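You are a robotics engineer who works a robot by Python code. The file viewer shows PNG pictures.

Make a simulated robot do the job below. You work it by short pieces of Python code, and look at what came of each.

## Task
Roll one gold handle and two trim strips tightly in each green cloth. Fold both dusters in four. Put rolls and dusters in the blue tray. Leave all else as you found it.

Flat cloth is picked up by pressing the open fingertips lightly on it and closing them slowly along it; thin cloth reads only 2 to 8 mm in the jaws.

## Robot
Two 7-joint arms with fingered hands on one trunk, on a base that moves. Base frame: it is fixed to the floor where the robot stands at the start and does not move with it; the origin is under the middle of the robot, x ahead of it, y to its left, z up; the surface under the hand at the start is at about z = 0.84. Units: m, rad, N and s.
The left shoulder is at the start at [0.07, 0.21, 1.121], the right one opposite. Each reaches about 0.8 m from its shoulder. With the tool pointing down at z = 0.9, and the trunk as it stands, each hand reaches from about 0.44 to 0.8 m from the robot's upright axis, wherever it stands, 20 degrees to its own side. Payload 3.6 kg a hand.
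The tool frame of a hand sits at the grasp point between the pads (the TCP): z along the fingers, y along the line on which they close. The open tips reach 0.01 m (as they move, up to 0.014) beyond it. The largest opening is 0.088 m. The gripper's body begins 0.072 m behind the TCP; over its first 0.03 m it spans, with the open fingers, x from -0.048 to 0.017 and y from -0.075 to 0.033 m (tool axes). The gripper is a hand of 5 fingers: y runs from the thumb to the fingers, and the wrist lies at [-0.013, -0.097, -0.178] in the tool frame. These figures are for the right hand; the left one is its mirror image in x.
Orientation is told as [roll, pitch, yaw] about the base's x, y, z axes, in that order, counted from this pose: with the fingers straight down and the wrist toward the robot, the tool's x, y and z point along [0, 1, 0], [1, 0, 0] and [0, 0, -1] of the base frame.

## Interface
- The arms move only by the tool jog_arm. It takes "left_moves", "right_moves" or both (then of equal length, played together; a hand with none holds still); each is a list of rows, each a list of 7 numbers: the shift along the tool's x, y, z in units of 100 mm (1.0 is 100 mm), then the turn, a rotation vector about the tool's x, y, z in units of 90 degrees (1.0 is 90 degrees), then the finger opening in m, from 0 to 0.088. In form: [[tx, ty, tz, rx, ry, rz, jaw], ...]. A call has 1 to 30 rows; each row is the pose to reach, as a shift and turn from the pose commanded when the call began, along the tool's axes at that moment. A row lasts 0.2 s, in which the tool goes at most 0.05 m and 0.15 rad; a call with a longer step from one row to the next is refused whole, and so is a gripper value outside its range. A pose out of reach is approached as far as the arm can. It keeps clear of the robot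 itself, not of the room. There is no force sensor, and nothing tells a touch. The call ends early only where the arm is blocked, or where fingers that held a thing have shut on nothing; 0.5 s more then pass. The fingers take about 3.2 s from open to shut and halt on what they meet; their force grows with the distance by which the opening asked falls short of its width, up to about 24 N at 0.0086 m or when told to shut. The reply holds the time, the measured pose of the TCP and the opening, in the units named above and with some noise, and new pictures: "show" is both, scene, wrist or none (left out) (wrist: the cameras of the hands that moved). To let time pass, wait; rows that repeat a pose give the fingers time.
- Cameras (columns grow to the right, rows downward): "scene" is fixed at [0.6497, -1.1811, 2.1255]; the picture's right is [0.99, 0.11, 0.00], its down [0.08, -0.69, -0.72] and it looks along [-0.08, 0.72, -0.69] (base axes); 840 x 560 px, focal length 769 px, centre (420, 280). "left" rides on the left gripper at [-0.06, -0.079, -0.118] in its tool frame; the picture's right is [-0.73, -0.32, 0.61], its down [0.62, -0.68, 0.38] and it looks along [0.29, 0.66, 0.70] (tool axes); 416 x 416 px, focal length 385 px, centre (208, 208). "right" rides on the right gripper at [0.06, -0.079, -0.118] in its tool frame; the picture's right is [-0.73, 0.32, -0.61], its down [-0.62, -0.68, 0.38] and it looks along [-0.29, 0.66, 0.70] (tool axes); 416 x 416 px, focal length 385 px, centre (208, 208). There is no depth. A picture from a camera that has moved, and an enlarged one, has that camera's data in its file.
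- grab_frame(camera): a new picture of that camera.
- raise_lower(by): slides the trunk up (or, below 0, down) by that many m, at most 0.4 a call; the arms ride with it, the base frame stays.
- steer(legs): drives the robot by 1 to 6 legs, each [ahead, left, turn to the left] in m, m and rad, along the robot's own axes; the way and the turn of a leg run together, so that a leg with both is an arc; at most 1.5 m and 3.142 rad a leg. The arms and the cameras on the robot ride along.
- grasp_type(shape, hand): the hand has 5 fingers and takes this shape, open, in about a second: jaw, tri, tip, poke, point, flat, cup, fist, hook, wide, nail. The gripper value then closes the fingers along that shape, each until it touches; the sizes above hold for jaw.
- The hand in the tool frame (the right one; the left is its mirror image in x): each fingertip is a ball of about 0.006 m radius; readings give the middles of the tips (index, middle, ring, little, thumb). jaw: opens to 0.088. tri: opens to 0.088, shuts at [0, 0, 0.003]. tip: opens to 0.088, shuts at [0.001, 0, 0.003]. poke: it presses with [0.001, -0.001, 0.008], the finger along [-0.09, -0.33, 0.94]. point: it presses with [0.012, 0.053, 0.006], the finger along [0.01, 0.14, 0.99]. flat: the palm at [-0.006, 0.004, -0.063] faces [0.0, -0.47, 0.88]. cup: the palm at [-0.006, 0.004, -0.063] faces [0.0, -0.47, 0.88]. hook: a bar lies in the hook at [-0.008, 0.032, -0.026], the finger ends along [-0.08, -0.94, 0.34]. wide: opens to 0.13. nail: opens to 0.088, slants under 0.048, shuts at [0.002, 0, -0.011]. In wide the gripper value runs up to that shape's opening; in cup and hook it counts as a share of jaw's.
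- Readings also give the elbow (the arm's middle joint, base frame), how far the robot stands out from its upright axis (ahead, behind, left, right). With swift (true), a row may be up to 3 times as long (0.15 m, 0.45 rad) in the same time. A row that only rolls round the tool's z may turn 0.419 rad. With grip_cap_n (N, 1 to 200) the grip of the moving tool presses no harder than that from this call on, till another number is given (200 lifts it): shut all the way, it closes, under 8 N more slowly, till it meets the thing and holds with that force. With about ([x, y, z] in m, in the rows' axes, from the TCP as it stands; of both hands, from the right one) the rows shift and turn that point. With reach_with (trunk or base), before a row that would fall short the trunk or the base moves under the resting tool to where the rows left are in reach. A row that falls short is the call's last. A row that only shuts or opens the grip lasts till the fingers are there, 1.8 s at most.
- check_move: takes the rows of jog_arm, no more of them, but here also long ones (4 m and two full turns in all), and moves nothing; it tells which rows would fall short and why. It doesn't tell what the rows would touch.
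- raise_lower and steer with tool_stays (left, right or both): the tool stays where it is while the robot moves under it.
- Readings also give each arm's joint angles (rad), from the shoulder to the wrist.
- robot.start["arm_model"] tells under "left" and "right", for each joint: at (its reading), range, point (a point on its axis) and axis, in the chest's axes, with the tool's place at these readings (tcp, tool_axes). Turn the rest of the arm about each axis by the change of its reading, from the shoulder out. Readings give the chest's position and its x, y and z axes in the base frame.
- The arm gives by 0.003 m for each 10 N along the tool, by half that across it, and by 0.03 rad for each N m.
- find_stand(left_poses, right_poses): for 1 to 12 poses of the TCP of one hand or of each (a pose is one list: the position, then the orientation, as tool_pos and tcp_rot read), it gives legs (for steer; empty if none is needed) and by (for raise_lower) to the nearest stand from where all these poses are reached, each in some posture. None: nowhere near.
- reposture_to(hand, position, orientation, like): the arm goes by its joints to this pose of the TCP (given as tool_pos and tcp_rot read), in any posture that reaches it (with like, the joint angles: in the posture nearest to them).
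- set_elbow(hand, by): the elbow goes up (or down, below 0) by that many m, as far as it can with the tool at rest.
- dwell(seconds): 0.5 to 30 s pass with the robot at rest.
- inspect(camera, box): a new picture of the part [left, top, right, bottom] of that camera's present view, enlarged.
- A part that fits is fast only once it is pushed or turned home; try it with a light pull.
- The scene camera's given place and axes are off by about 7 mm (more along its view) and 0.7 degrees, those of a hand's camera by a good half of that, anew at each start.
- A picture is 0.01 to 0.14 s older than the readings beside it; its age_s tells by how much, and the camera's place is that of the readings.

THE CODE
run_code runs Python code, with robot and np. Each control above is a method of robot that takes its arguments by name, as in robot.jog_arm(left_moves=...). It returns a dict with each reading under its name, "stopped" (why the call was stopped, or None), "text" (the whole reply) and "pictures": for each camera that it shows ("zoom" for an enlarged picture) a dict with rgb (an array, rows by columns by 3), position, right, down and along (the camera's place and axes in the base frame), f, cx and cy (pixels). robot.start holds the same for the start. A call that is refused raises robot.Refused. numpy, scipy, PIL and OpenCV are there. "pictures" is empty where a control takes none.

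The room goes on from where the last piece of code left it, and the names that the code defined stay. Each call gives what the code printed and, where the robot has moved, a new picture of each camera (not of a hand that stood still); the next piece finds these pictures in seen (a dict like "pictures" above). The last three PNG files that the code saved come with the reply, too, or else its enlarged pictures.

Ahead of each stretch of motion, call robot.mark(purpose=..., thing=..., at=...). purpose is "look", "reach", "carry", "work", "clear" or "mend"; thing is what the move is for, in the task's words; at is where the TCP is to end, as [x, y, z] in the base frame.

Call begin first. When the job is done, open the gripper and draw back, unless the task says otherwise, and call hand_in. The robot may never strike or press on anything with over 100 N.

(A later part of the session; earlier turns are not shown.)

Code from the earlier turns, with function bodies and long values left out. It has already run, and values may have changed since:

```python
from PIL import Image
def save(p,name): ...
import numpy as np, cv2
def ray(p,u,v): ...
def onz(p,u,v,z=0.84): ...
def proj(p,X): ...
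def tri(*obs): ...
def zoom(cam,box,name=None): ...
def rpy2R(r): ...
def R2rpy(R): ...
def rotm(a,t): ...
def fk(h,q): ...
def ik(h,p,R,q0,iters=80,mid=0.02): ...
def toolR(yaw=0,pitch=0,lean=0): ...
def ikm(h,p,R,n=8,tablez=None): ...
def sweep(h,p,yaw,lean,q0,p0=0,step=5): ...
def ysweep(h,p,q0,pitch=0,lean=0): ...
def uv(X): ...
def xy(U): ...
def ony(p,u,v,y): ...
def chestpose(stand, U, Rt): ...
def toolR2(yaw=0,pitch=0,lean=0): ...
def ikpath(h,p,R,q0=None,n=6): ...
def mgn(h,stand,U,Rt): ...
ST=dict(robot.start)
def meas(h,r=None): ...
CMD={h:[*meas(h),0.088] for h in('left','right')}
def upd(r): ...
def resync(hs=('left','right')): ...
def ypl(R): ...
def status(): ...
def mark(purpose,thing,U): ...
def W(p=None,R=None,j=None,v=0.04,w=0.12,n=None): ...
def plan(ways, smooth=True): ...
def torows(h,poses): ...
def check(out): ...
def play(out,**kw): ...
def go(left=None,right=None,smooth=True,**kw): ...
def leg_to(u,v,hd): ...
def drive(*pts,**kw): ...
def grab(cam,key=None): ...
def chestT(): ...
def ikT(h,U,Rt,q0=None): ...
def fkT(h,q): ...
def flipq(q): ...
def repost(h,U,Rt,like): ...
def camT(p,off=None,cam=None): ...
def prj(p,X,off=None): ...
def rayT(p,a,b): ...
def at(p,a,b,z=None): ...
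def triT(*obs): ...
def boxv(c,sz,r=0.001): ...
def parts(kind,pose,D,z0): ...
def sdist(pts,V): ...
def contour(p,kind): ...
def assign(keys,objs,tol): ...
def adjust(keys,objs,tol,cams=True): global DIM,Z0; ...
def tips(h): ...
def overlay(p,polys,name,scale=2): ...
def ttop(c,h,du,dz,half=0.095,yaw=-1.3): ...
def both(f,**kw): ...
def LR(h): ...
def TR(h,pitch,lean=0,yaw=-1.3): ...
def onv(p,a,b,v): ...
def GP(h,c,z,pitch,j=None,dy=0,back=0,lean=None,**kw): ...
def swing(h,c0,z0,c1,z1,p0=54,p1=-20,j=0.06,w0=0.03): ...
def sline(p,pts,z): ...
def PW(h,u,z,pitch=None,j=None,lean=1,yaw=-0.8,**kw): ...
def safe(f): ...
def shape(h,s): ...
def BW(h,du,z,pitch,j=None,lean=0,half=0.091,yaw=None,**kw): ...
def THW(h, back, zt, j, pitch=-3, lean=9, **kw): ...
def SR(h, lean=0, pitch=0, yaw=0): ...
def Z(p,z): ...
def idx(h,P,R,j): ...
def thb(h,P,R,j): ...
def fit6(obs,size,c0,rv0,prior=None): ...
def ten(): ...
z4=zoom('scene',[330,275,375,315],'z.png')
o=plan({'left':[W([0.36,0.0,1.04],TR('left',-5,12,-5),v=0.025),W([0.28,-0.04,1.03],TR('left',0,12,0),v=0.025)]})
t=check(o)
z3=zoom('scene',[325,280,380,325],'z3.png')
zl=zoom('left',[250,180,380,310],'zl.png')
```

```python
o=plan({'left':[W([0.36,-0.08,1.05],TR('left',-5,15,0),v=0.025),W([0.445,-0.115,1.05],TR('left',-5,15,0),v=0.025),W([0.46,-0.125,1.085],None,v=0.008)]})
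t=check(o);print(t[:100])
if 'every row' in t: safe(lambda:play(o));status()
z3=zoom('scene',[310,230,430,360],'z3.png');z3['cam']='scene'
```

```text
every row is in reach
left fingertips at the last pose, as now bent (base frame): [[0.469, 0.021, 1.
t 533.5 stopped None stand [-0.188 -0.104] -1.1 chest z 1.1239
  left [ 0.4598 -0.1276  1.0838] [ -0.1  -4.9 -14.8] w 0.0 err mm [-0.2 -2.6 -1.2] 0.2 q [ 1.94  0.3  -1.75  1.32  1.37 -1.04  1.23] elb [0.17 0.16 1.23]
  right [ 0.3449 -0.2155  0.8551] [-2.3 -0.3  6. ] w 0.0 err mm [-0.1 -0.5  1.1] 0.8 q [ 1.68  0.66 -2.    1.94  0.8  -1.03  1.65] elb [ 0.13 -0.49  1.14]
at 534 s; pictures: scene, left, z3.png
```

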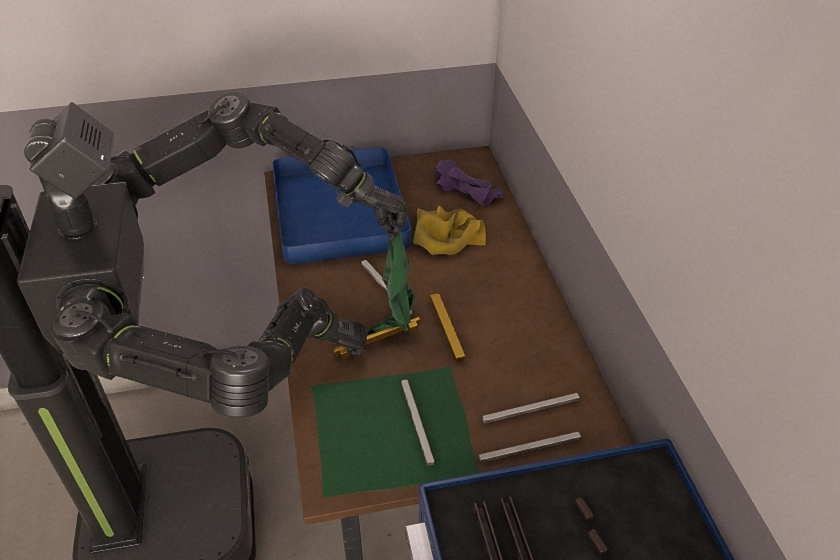

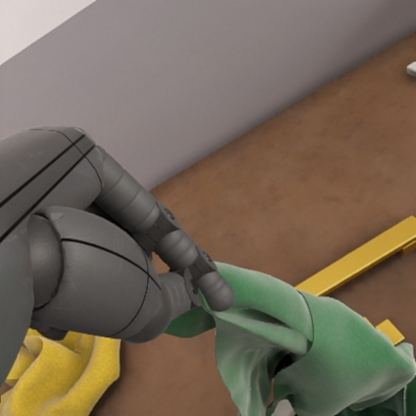

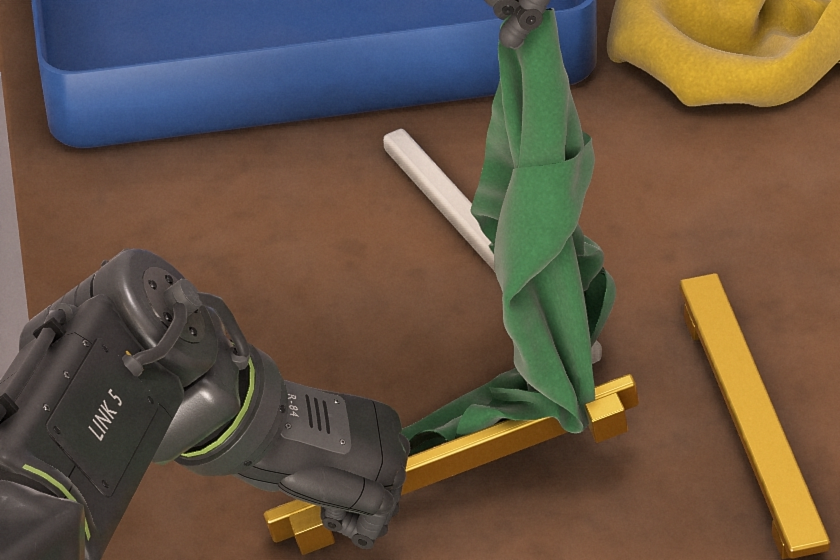

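```python
z3=zoom('scene',[380,300,430,340],'z3.png');z3['cam']='scene'
z4=zoom('scene',[325,320,385,365],'z4.png');z4['cam']='scene'
rp=grab('right');Image.fromarray(cv2.resize(rp['rgb'],None,fx=2,fy=2,interpolation=cv2.INTER_CUBIC)).save('r.png')
print(ST['right_fingertips'],ST['left_fingertips'])
```

```text
[[0.0027, -0.0057, -0.0002], [-0.0074, -0.0022, -0.0488], [-0.0212, -0.0035, -0.0559], [-0.0315, -0.0052, -0.0597], [0.0214, 0.0075, -0.0046]] [[-0.0044, -0.0079, -0.002], [0.007, -0.0021, -0.0491], [0.0209, -0.0047, -0.0551], [0.0307, -0.0047, -0.0589], [0.0062, 0.0058, -0.0024]]
at 536 s; pictures: z3.png, z4.png, r.png
```

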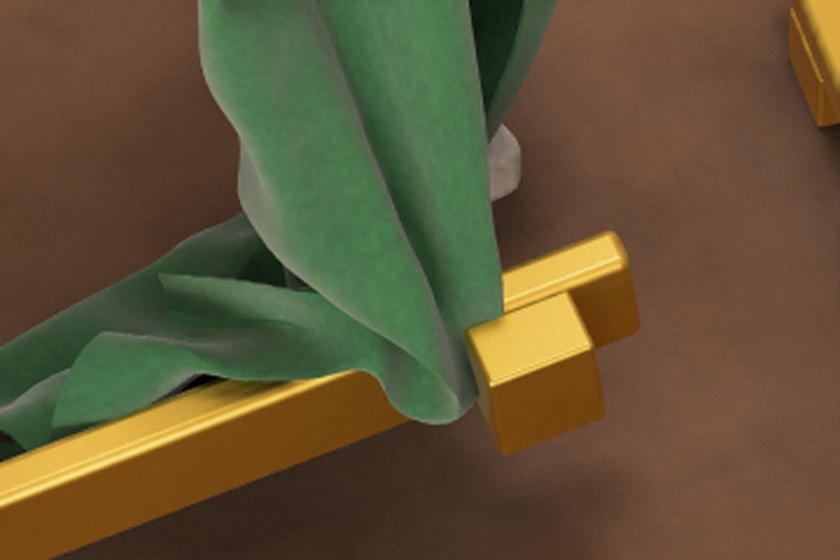

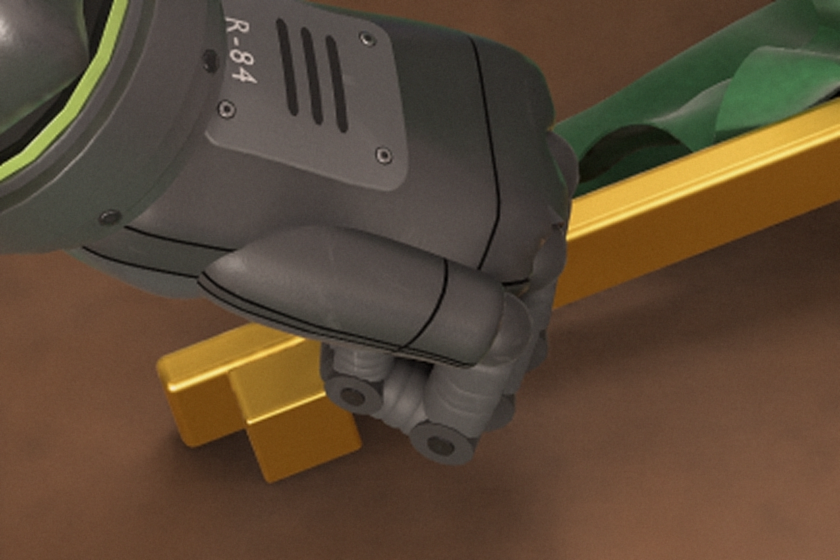

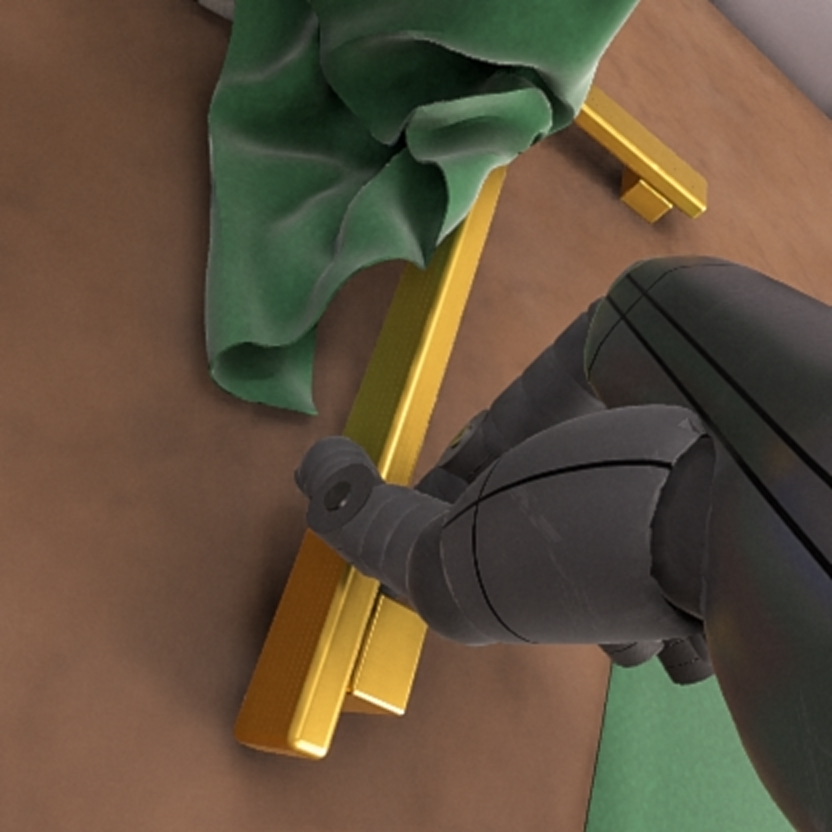

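```python
mark('mend','gold handle',[0.48,-0.21,0.89])
RR=TR('right',5,15,45)
o=plan({'left':[W([0.455,-0.135,1.06],None,n=4),W(n=2),W([0.45,-0.125,1.055]),W()],'right':[W(None,None,0.03,n=4),W([0.345,-0.225,0.895],None,0.03,n=2),W([0.44,-0.25,0.90],RR,0.012),W([0.475,-0.215,0.895],None,0.004)]})
t=check(o);print(t[:100])
if 'every row' in t: safe(lambda:play(o,grip_cap_n=12));status()
z3=zoom('scene',[380,295,435,345],'z3.png');z3['cam']='scene'
zr=zoom('right',[60,150,260,350],'zr.png');zr['cam']='right'
```

```text
every row is in reach
left fingertips at the last pose, as now bent (base frame): [[0.46, 0.017, 1.0
t 540.9 stopped None stand [-0.188 -0.104] -1.1 chest z 1.1246
  left [ 0.4496 -0.1258  1.0545] [ -0.1  -5.  -14.9] w 0.0 err mm [-0.4 -0.8 -0.5] 0.1 q [ 1.92  0.34 -1.79  1.42  1.3  -1.    1.33] elb [0.17 0.17 1.22]
  right [ 0.4753 -0.2129  0.8946] [45.5  5.1 14.9] w 0.0031 err mm [ 0.3  2.1 -0.4] 0.5 q [ 1.5   0.3  -1.62  0.68  2.07 -1.08 -0.49] elb [ 0.17 -0.39  1.1 ]
at 541 s; pictures: scene, right, left, z3.png, zr.png
```

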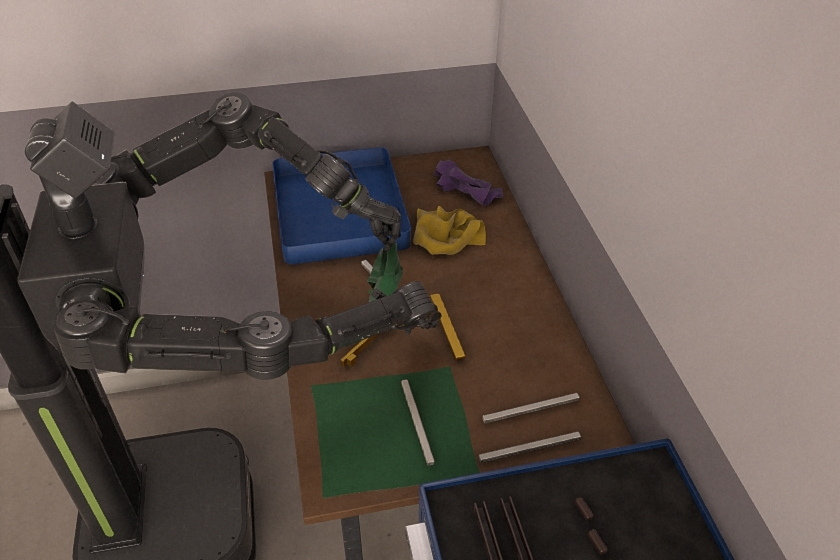

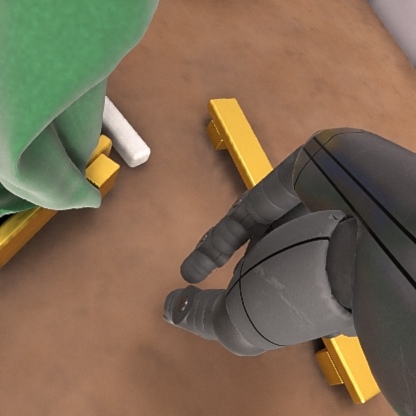

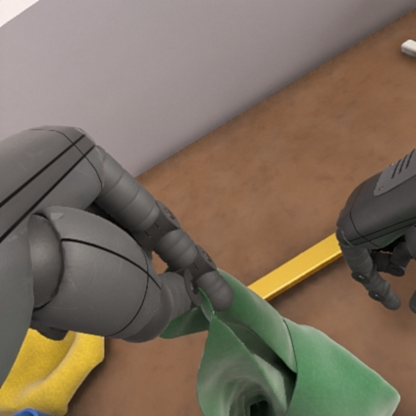

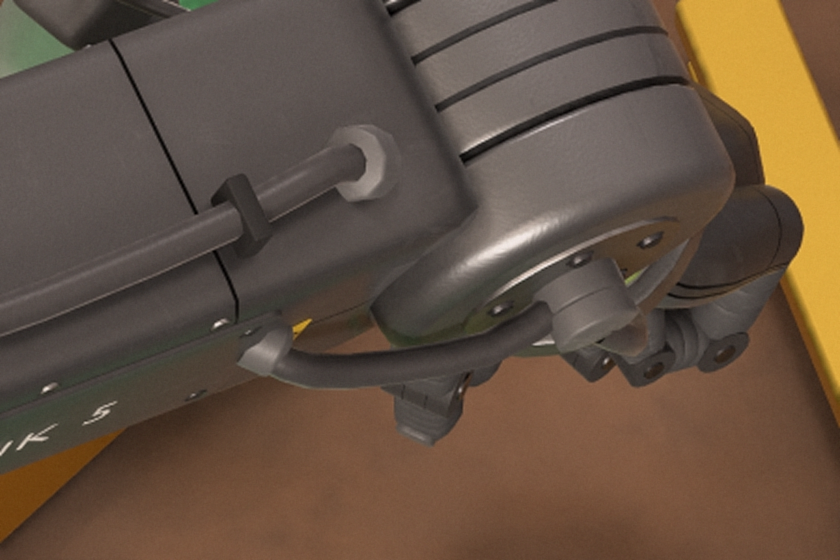

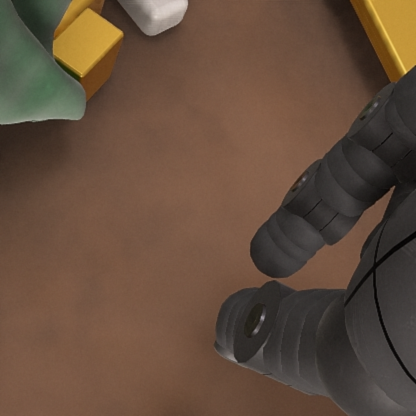

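```python
zr=zoom('right',[0,110,160,270],'zr.png');zr['cam']='right'
z3=zoom('scene',[325,325,385,375],'z3.png');z3['cam']='scene'
rp=grab('right')
for h in(0.861,0.87): print(h,[at(rp,*c,h).round(4) for c in[(103,153),(120,166),(100,188),(85,173),(111,141)]])
```

```text
0.861 [array([ 0.4652, -0.1271,  0.861 ]), array([ 0.472 , -0.1361,  0.861 ]), array([ 0.4585, -0.1478,  0.861 ]), array([ 0.4533, -0.1383,  0.861 ]), array([ 0.4714, -0.1198,  0.861 ])]
0.87 [array([ 0.4623, -0.1333,  0.87  ]), array([ 0.4687, -0.1417,  0.87  ]), array([ 0.4559, -0.1529,  0.87  ]), array([ 0.451 , -0.1438,  0.87  ]), array([ 0.4681, -0.1263,  0.87  ])]
at 541 s; pictures: zr.png, z3.png
```

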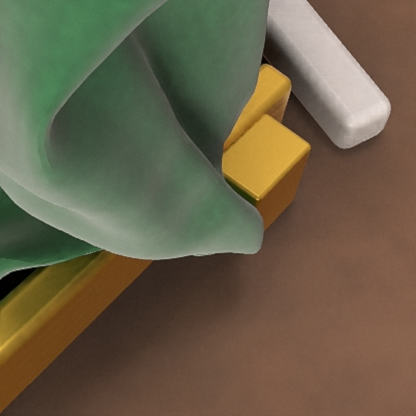

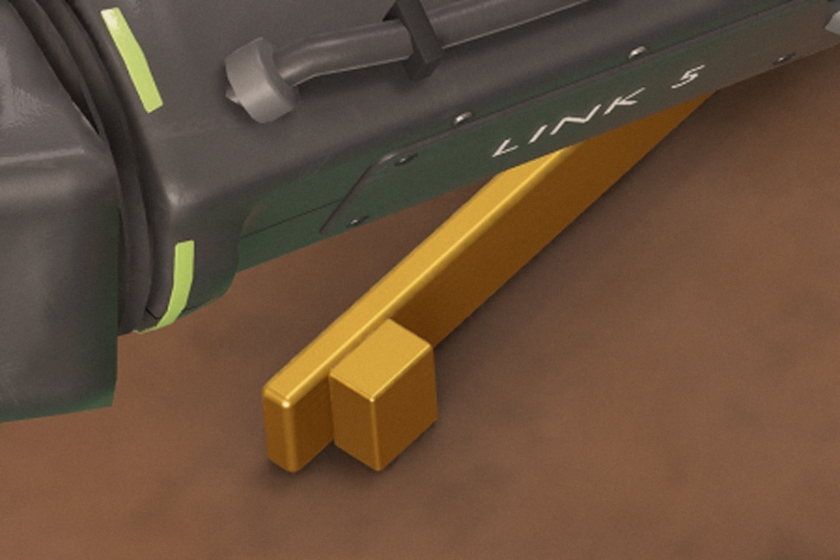

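```python
nf=at(z3,383,360,0.860);print(nf,[(h,at(zr,266,156,h).round(4),np.linalg.norm(at(zr,266,156,h)-nf).round(4)) for h in(0.86,0.865,0.87)])
F=at(zr,266,156,0.861)
for yaw,pit,lean in[(70,15,10),(60,15,10),(55,12,12),(45,12,12)]:
    RR=TR('right',pit,lean,yaw);P=idx('right',[F[0],F[1],0.866],RR,0.04)
    print(yaw,P.round(3),check(plan({'right':[W(P+[0.005,-0.012,0.02],RR,0.04),W(P)]}))[:120].split('\n')[0])
```

```text
[ 0.3376 -0.238   0.86  ] [(0.86, array([ 0.4626, -0.1369,  0.86  ]), np.float64(0.1607)), (0.865, array([ 0.461, -0.14 ,  0.865]), np.float64(0.1576)), (0.87, array([ 0.4595, -0.1431,  0.87  ]), np.float64(0.1548))]
70 [ 0.454 -0.161  0.876] right hand would fall short: row 4, 5, 6 (row 4: the arm is stretched; short by 0.008 m and 0.105 rad; no clear posture 
60 [ 0.451 -0.159  0.876] every row is in reach
55 [ 0.449 -0.158  0.874] every row is in reach
45 [ 0.445 -0.155  0.874] every row is in reach
at 541 s; pictures: scene
```

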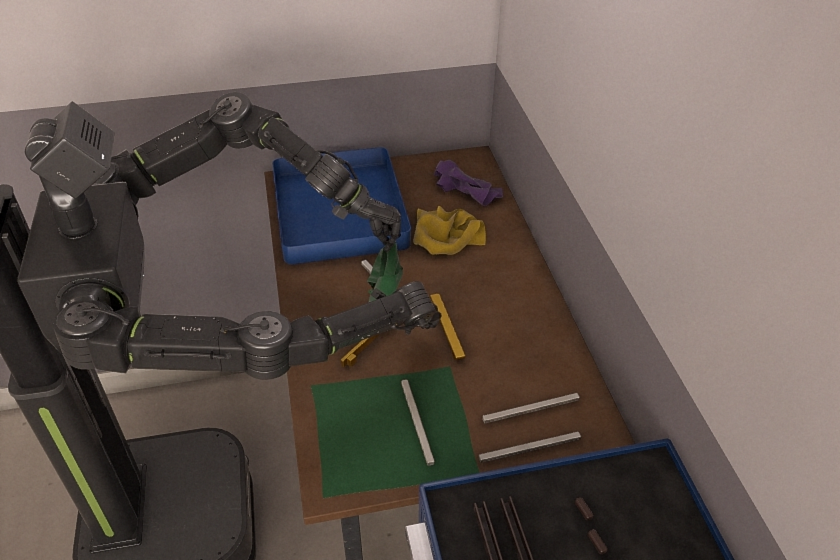

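```python
RR=TR('right',14,10,58);P=idx('right',[0.4625,-0.1352,0.8615],RR,0.04)
mark('mend','gold handle',P)
o=plan({'right':[W(P+[0.012,-0.025,0.02],RR,0.04),W(P+[0,0,0.01],None,None,v=0.012),W(P,None,None,n=3)],'left':[W([0.432,-0.095,1.055]),W(),W()]})
t=check(o);print(t[:100])
if 'every row' in t and safe(lambda:play(o)):
    status();print(tips('right')[0]);zr0=zoom('right',[100,150,300,350],'zr0.png')
    safe(lambda:go(left=[W([0.432,-0.10,1.095],None,v=0.006)],smooth=False));status();print(tips('right')[0])
zr=zoom('right',[100,150,300,350],'zr.png');zr['cam']='right'
```

```text
every row is in reach
left fingertips at the last pose, as now bent (base frame): [[0.433, 0.04, 1.0
t 544.3 stopped None stand [-0.188 -0.104] -1.1 chest z 1.1246
  left [ 0.432  -0.0961  1.0548] [ -0.1  -4.9 -14.9] w 0.0 err mm [ 0.  -1.1 -0.2] 0.2 q [ 1.93  0.45 -1.79  1.56  1.27 -1.02  1.36] elb [0.16 0.21 1.22]
  right [ 0.449  -0.155   0.8707] [58.4 14.4 10.2] w 0.0369 err mm [-0.9  1.3  0. ] 0.5 q [ 1.49  0.08 -1.66  0.53  1.97 -1.21 -0.59] elb [ 0.18 -0.32  1.1 ]
[ 0.4615 -0.1349  0.8603]
t 546.3 stopped None stand [-0.188 -0.104] -1.1 chest z 1.125
  left [ 0.4312 -0.1012  1.0949] [  0.   -4.9 -14.9] w 0.0 err mm [-0.8 -1.2 -0.1] 0.1 q [ 2.    0.43 -1.76  1.51  1.36 -1.06  1.3 ] elb [0.15 0.2  1.24]
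  right [ 0.4488 -0.1552  0.871 ] [58.4 14.4 10.2] w 0.0369 err mm [-1.1  1.   0.3] 0.5 q [ 1.49  0.08 -1.66  0.54  1.97 -1.21 -0.59] elb [ 0.18 -0.32  1.1 ]
[ 0.4613 -0.1351  0.8606]
at 546 s; pictures: scene, right, left, zr0.png, zr.png
```

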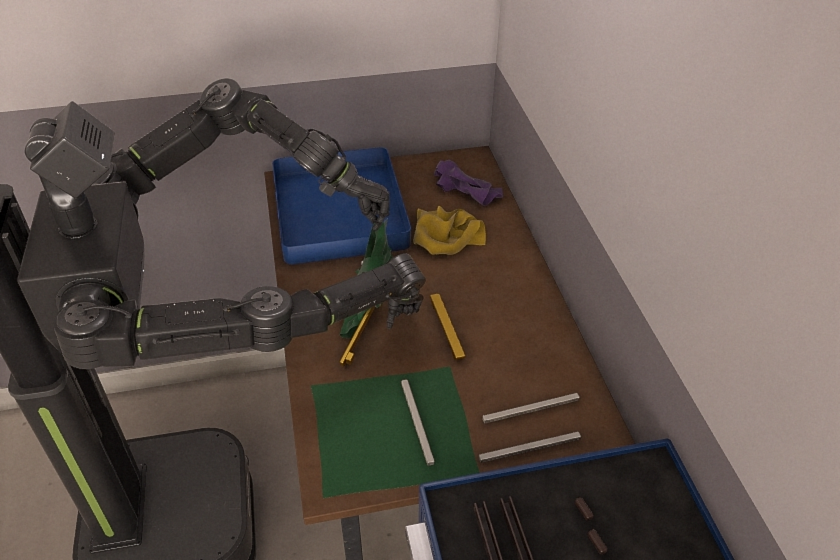

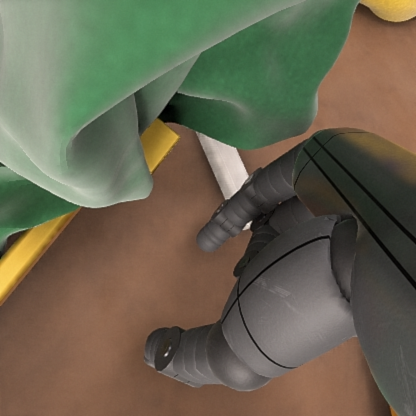

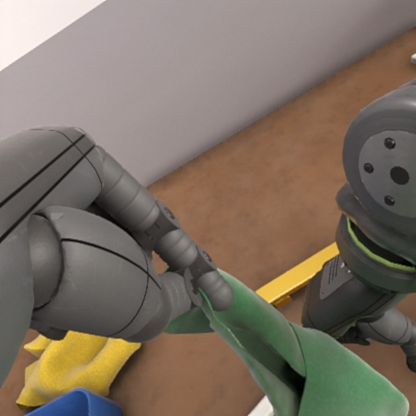

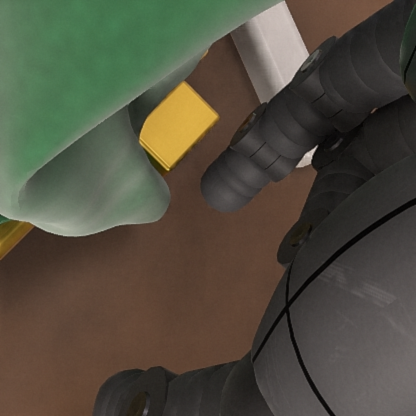

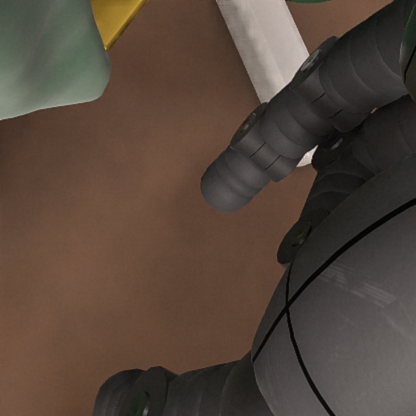

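```python
P0=CMD['right'][0].copy()
safe(lambda:go(left=[W([0.434,-0.102,1.05],None,v=0.012),W([0.418,-0.085,1.03],None,v=0.012)],right=[W(P0+[-0.004,0.0,0.012]),W(P0+[-0.008,0.004,0.016])]));status()
zr=zoom('right',[60,90,260,290],'zr.png');zr['cam']='right'
z3=zoom('scene',[325,315,395,375],'z3.png');z3['cam']='scene'
```

```text
t 550.1 stopped None stand [-0.188 -0.104] -1.1 chest z 1.1246
  left [ 0.4177 -0.0859  1.0299] [  0.   -5.  -14.9] w 0.0 err mm [-0.3 -0.9 -0.1] 0.1 q [ 1.93  0.5  -1.84  1.67  1.21 -0.99  1.44] elb [0.15 0.22 1.22]
  right [ 0.4406 -0.1513  0.886 ] [58.4 14.4 10.2] w 0.0369 err mm [-1.4  1.  -0.7] 0.5 q [ 1.55  0.14 -1.73  0.68  2.02 -1.18 -0.51] elb [ 0.18 -0.34  1.11]
at 550 s; pictures: scene, right, left, zr.png, z3.png
```

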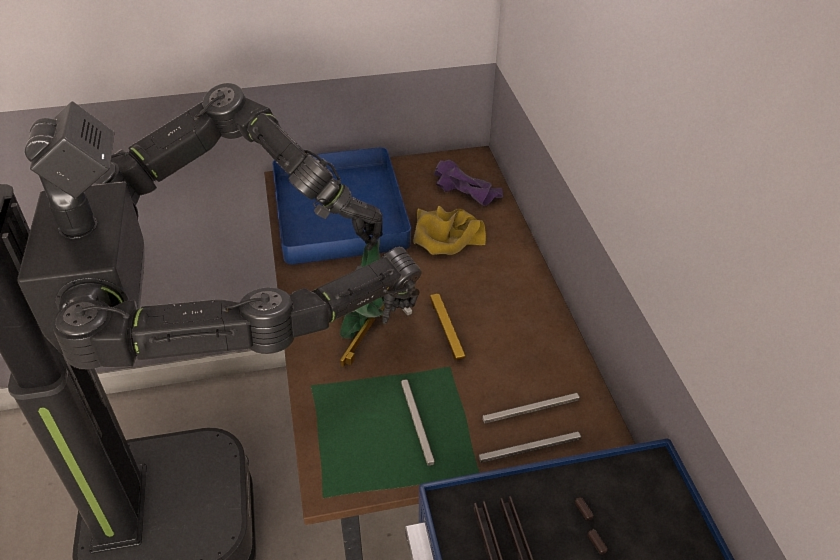

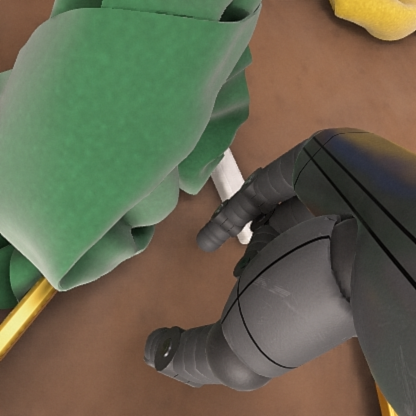

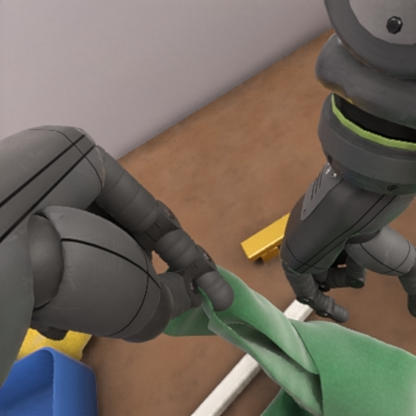

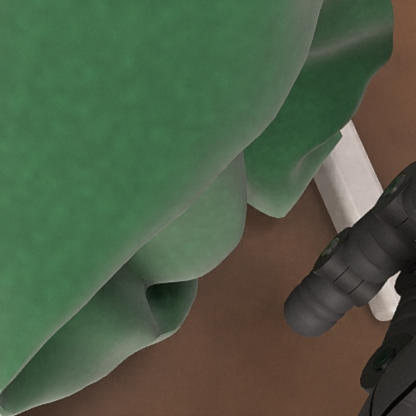

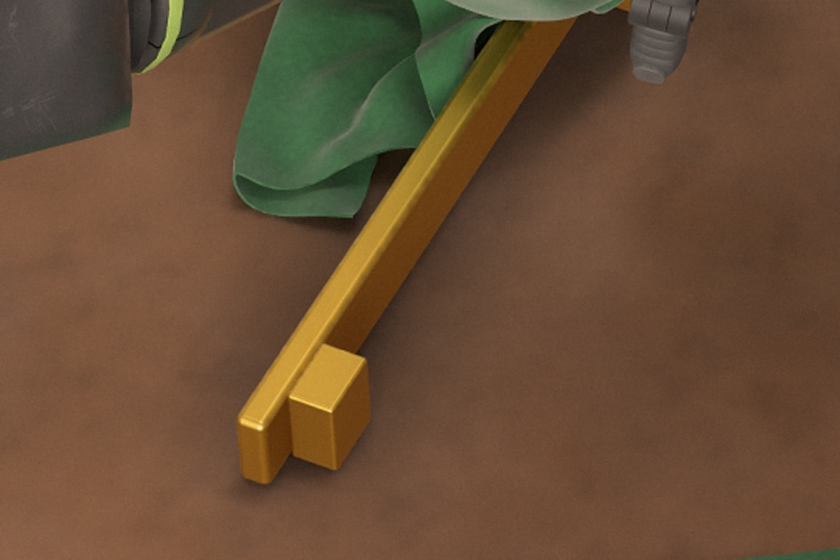

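```python
a=at(z3,252,420,0.861);b=at(z3,520,25,0.861);dr=(b-a)/np.linalg.norm(b-a);nf=at(z3,328,378,0.86);print(a,dr,'far foot',nf+dr*0.161)
safe(lambda:go(left=[W([0.375,-0.03,1.005],None,v=0.025),W([0.34,0.01,0.95],None,v=0.025)]));status()
zr=zoom('right',[60,120,260,320],'zr.png');zr['cam']='right'
z3=zoom('scene',[325,290,415,375],'z3.png');z3['cam']='scene'
```

```text
[ 0.3159 -0.2423  0.861 ] [0.5978 0.8016 0.    ] far foot [ 0.4313 -0.1036  0.86  ]
t 552.8 stopped None stand [-0.188 -0.104] -1.1 chest z 1.1245
  left [0.3396 0.0093 0.9506] [ -0.1  -5.  -15. ] w 0.0 err mm [-0.4 -0.7  0.6] 0.1 q [ 1.85  0.9  -1.94  2.12  0.9  -0.95  1.6 ] elb [0.09 0.32 1.17]
  right [ 0.44   -0.1509  0.8864] [58.4 14.4 10.2] w 0.0369 err mm [-1.9  1.3 -0.3] 0.5 q [ 1.55  0.14 -1.73  0.68  2.02 -1.18 -0.51] elb [ 0.18 -0.34  1.11]
at 553 s; pictures: scene, left, zr.png, z3.png
```

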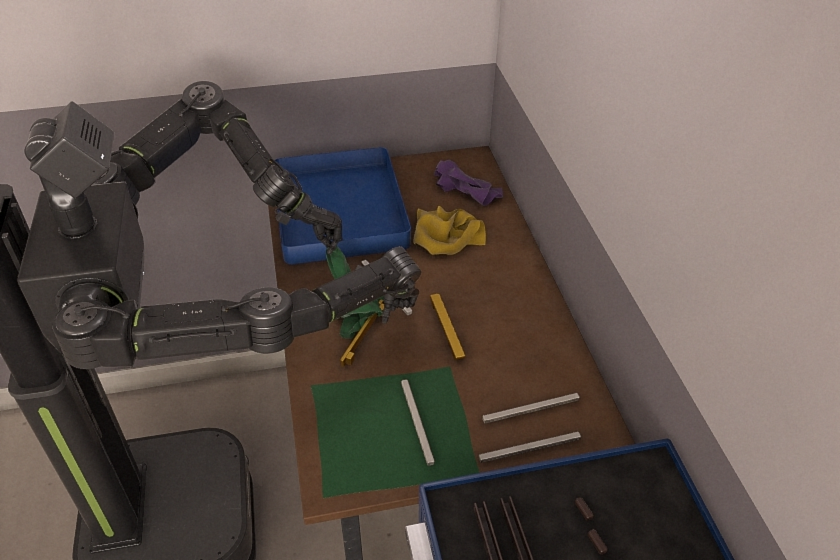

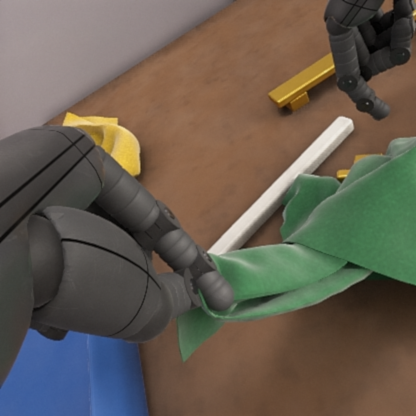

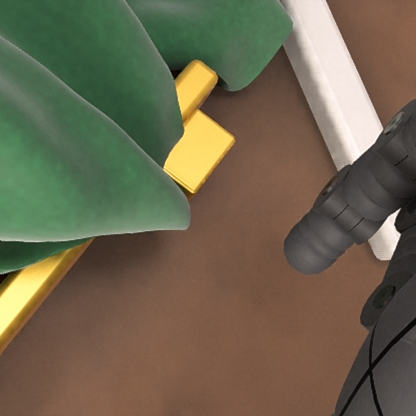

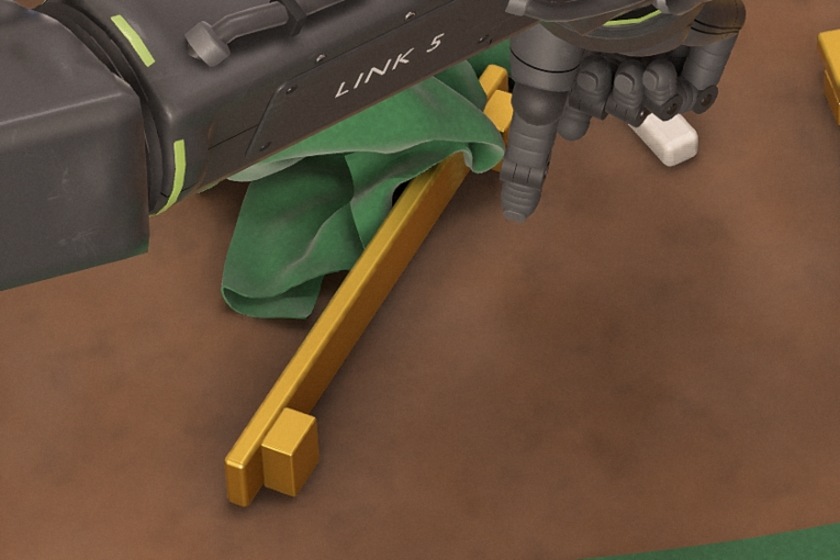

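```python
F=at(zr,198,146,0.860);print(F,triT((zr,197,110),(z3,499,91)))
RR=TR('right',14,8,62);P=idx('right',[F[0]+0.0005,F[1]+0.001,0.8615],RR,0.04)
o=plan({'right':[W(P+[0.004,-0.004,0.014],RR,0.04,v=0.015),W(P,None,None,n=4)]},smooth=False)
t=check(o);print(t[:100])
if 'every row' in t and safe(lambda:play(o)):
    status();print(tips('right')[0]);zr0=zoom('right',[100,150,300,350],'zr0.png')
```

```text
[ 0.4315 -0.1041  0.86  ] (array([ 0.4307, -0.0965,  0.8633]), [0.0002, 0.0002])
every row is in reach
right fingertips at the last pose, as now bent (base frame): [[0.441, 0.039, 0
t 556.8 stopped None stand [-0.188 -0.104] -1.1 chest z 1.1247
  left [0.3388 0.0096 0.9504] [ -0.1  -5.  -15. ] w 0.0 err mm [-1.2 -0.4  0.4] 0.1 q [ 1.85  0.89 -1.94  2.11  0.9  -0.95  1.6 ] elb [0.09 0.32 1.17]
  right [ 0.42   -0.1227  0.8764] [62.3 13.3  8.2] w 0.0372 err mm [-0.9  2.3  5.7] 0.8 q [ 1.54  0.16 -1.74  0.85  1.97 -1.1  -0.46] elb [ 0.18 -0.34  1.11]
[ 0.4295 -0.1032  0.8682]
at 557 s; pictures: scene, right, zr0.png
```

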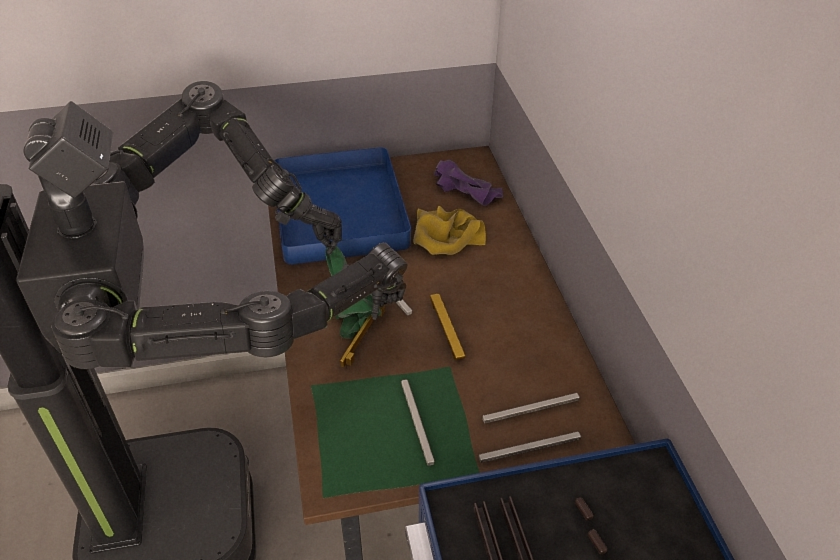

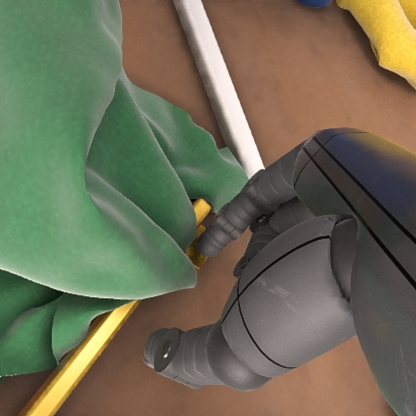

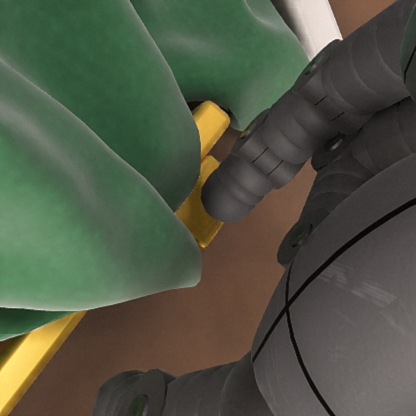

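```python
ok=safe(lambda:go(left=[W([0.35,-0.03,1.01],TR('left',-5,22,0),v=0.025),W([0.368,-0.072,1.045],None,v=0.02)]))
print(ten())
for zz in(1.06,1.075,1.09):
    if not ok: break
    ok=safe(lambda:go(left=[W([0.368,-0.072,zz],None,v=0.006)],smooth=False));e=ten();print(zz,e,tips('right')[0].round(4))
    if e[0][2]<-4: break
zr=zoom('right',[100,150,300,350],'zr.png')
z3=zoom('scene',[305,215,425,375],'z3.png');z3['cam']='scene'
```

```text
[array([-0.2, -0.9, -0.3]), array([-1.5,  0.3,  6.7])]
1.06 [array([-0.1, -1. , -1.1]), array([-1.4,  0.6,  6.9])] [ 0.4299 -0.1025  0.8679]
1.075 [array([ 0.3, -1.5,  0. ]), array([-1.4,  1.9,  6.8])] [ 0.4312 -0.1001  0.8685]
1.09 [array([ 0.1, -0.6, -0.2]), array([-1.4,  2.2,  6.9])] [ 0.4305 -0.1011  0.8675]
at 566 s; pictures: scene, left, zr.png, z3.png
```

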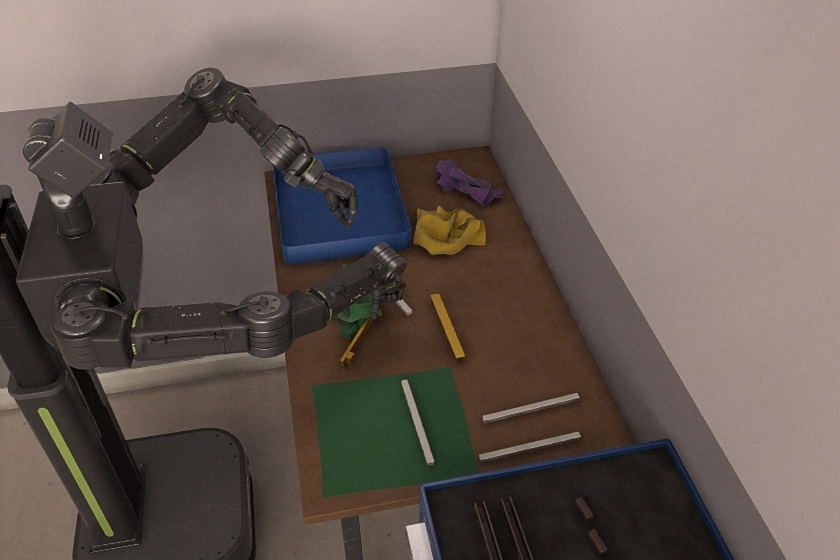

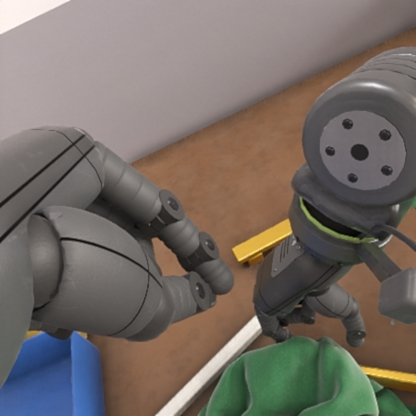

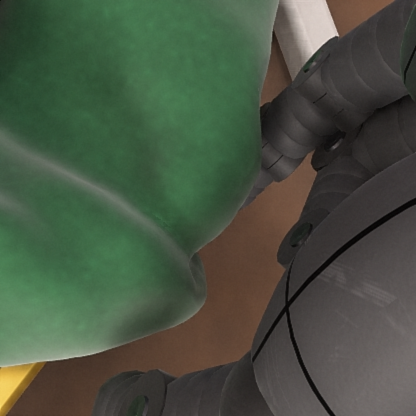

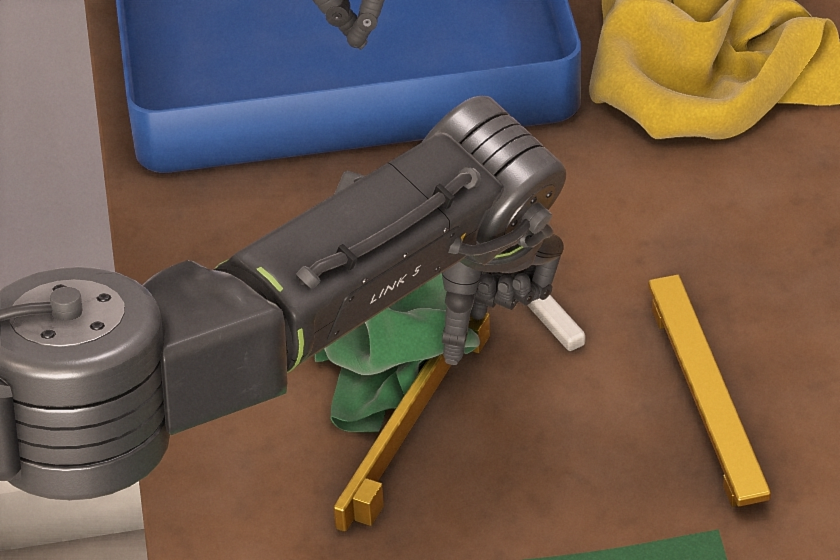

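```python
mark('mend','green cloth',[0.33,-0.20,0.92])
P0=CMD['right'][0].copy()
o=plan({'right':[W(P0+[0.012,-0.018,0.02],None,v=0.012),W([0.40,-0.20,0.92],TR('right',5,12,45),0.04),W([0.335,-0.225,0.92],TR('right',0,15,30),0.04)],
        'left':[W([0.385,-0.04,1.07],None,0.01),W([0.42,0.0,1.0],TR('left',5,12,-40),0.03),W([0.43,-0.02,0.945],TR('left',10,12,-60),0.04)]})
t=check(o);print(t[:100])
if 'every row' in t: safe(lambda:play(o,grip_cap_n=14));status()
z3=zoom('scene',[315,265,425,375],'z3.png');z3['cam']='scene'
```

```text
every row is in reach
left fingertips at the last pose, as now bent (base frame): [[0.41, 0.113, 0.9
t 569.7 stopped None stand [-0.188 -0.104] -1.1 chest z 1.1251
  left [ 0.4297 -0.0212  0.9451] [-59.9   9.9 -12. ] w 0.0394 err mm [-0.3 -1.2  0.1] 0.1 q [ 1.6   0.42 -1.61  0.99  2.   -1.22 -0.45] elb [0.18 0.2  1.13]
  right [ 0.3344 -0.2252  0.9206] [30.4  0.1 15.1] w 0.0391 err mm [-0.6 -0.2  0.6] 0.4 q [ 1.78  0.86 -1.96  1.86  1.55 -0.63  0.56] elb [ 0.09 -0.54  1.16]
at 570 s; pictures: scene, right, left, z3.png
```

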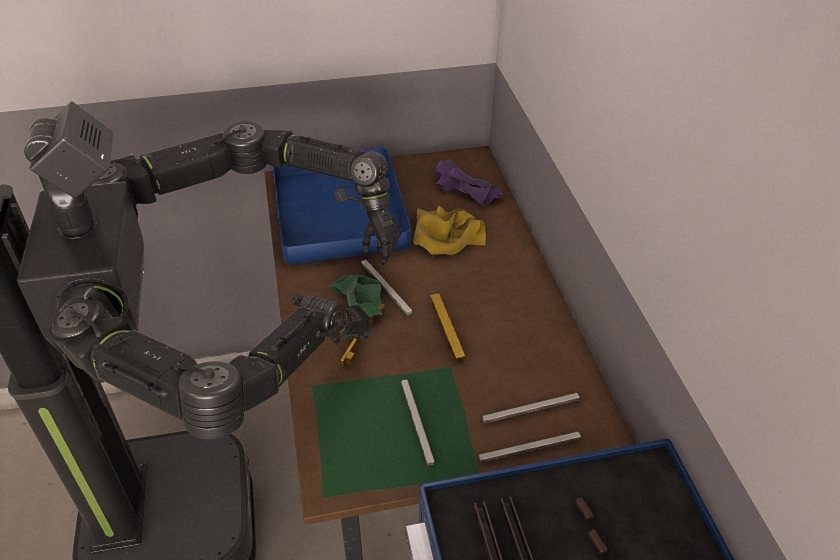

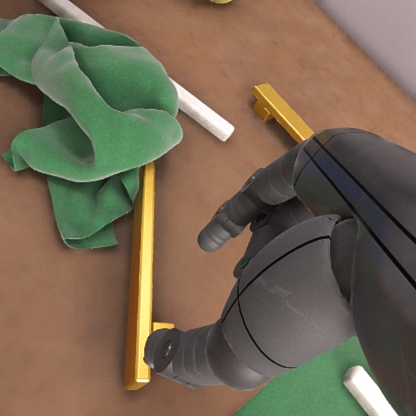

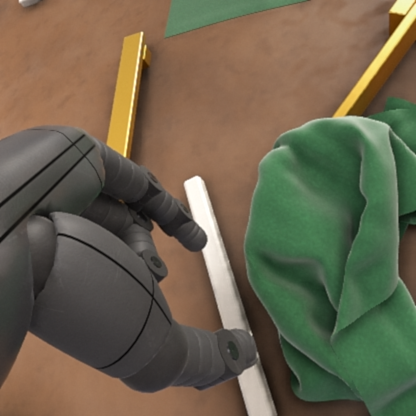

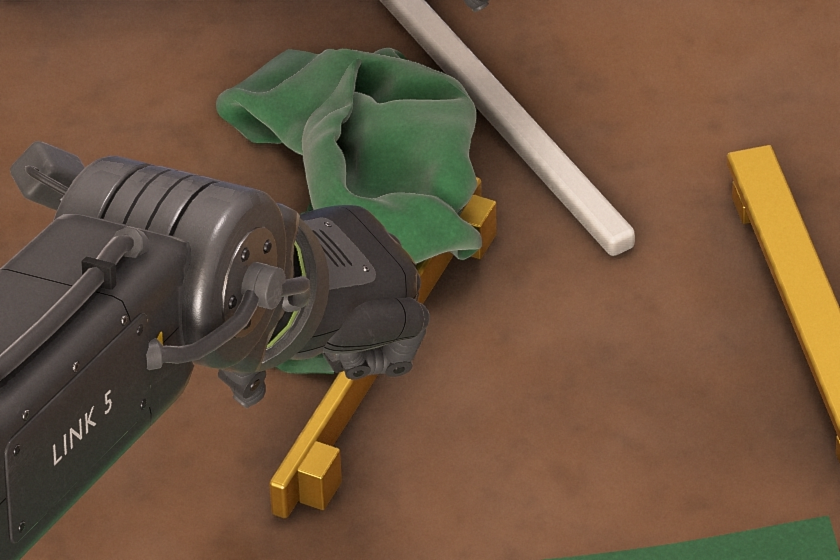

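```python
rp=grab('right');lp=grab('left')
print('foot',at(z3,480,208,0.862),at(z3,480,208,0.860))
print('cloth by bar',[at(rp,*c,h).round(3) for c,h in[((68,245),0.85),((117,245),0.842),((50,185),0.85),((135,195),0.855),((95,205),0.853)]])
print('nub',triT((z3,480,250),(rp,182,138)))
F=at(z3,480,208,0.861)
RL=TR('left',0,10,-50);P=np.array([F[0]-0.001,F[1]+0.001,0.8665])
mark('mend','gold handle',P)
o=plan({'left':[W(P+[0.045,0.005,0.035],RL,0.004),W(P+[0.028,-0.008,0.011],None,0.0,v=0.015),W(P+[0,0,0.0085],None,v=0.008),W(P,n=3)],
        'right':[W([0.335,-0.20,0.91],TR('right',-1,18,45)),W(),W(),W()]},smooth=False)
t=check(o);print(t[:100])
if 'every row' in t: safe(lambda:play(o,grip_cap_n=12));status();print(tips('left')[[0,4]])
z3=zoom('scene',[335,270,425,360],'z3.png');z3['cam']='scene'
```

```text
foot [ 0.4295 -0.1015  0.862 ] [ 0.4298 -0.0995  0.86  ]
cloth by bar [array([ 0.323, -0.162,  0.85 ]), array([ 0.351, -0.171,  0.842]), array([ 0.333, -0.122,  0.85 ]), array([ 0.374, -0.15 ,  0.855]), array([ 0.348, -0.146,  0.853])]
nub (array([ 0.425 , -0.1275,  0.8649]), [0.0019, 0.0019])
every row is in reach
left fingertips at the last pose, as now bent (base frame): [[0.46, 0.027, 0.8
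t 573.7 stopped None stand [-0.188 -0.104] -1.1 chest z 1.1237
  left [ 0.4284 -0.101   0.8722] [-49.9  -0.1  -9.9] w 0.0 err mm [-0.2 -1.5  5.7] 0.2 q [ 1.5   0.39 -1.71  1.18  1.83 -0.76 -0.13] elb [0.18 0.19 1.1 ]
  right [ 0.3348 -0.1996  0.9103] [45.4 -0.9 18. ] w 0.0391 err mm [-0.2  0.4  0.3] 0.4 q [ 1.64  0.79 -1.82  1.7   1.9  -0.69  0.02] elb [ 0.11 -0.52  1.13]
[[ 0.4286 -0.104   0.8694]
 [ 0.4289 -0.0978  0.8688]]
at 574 s; pictures: scene, right, left, z3.png
```

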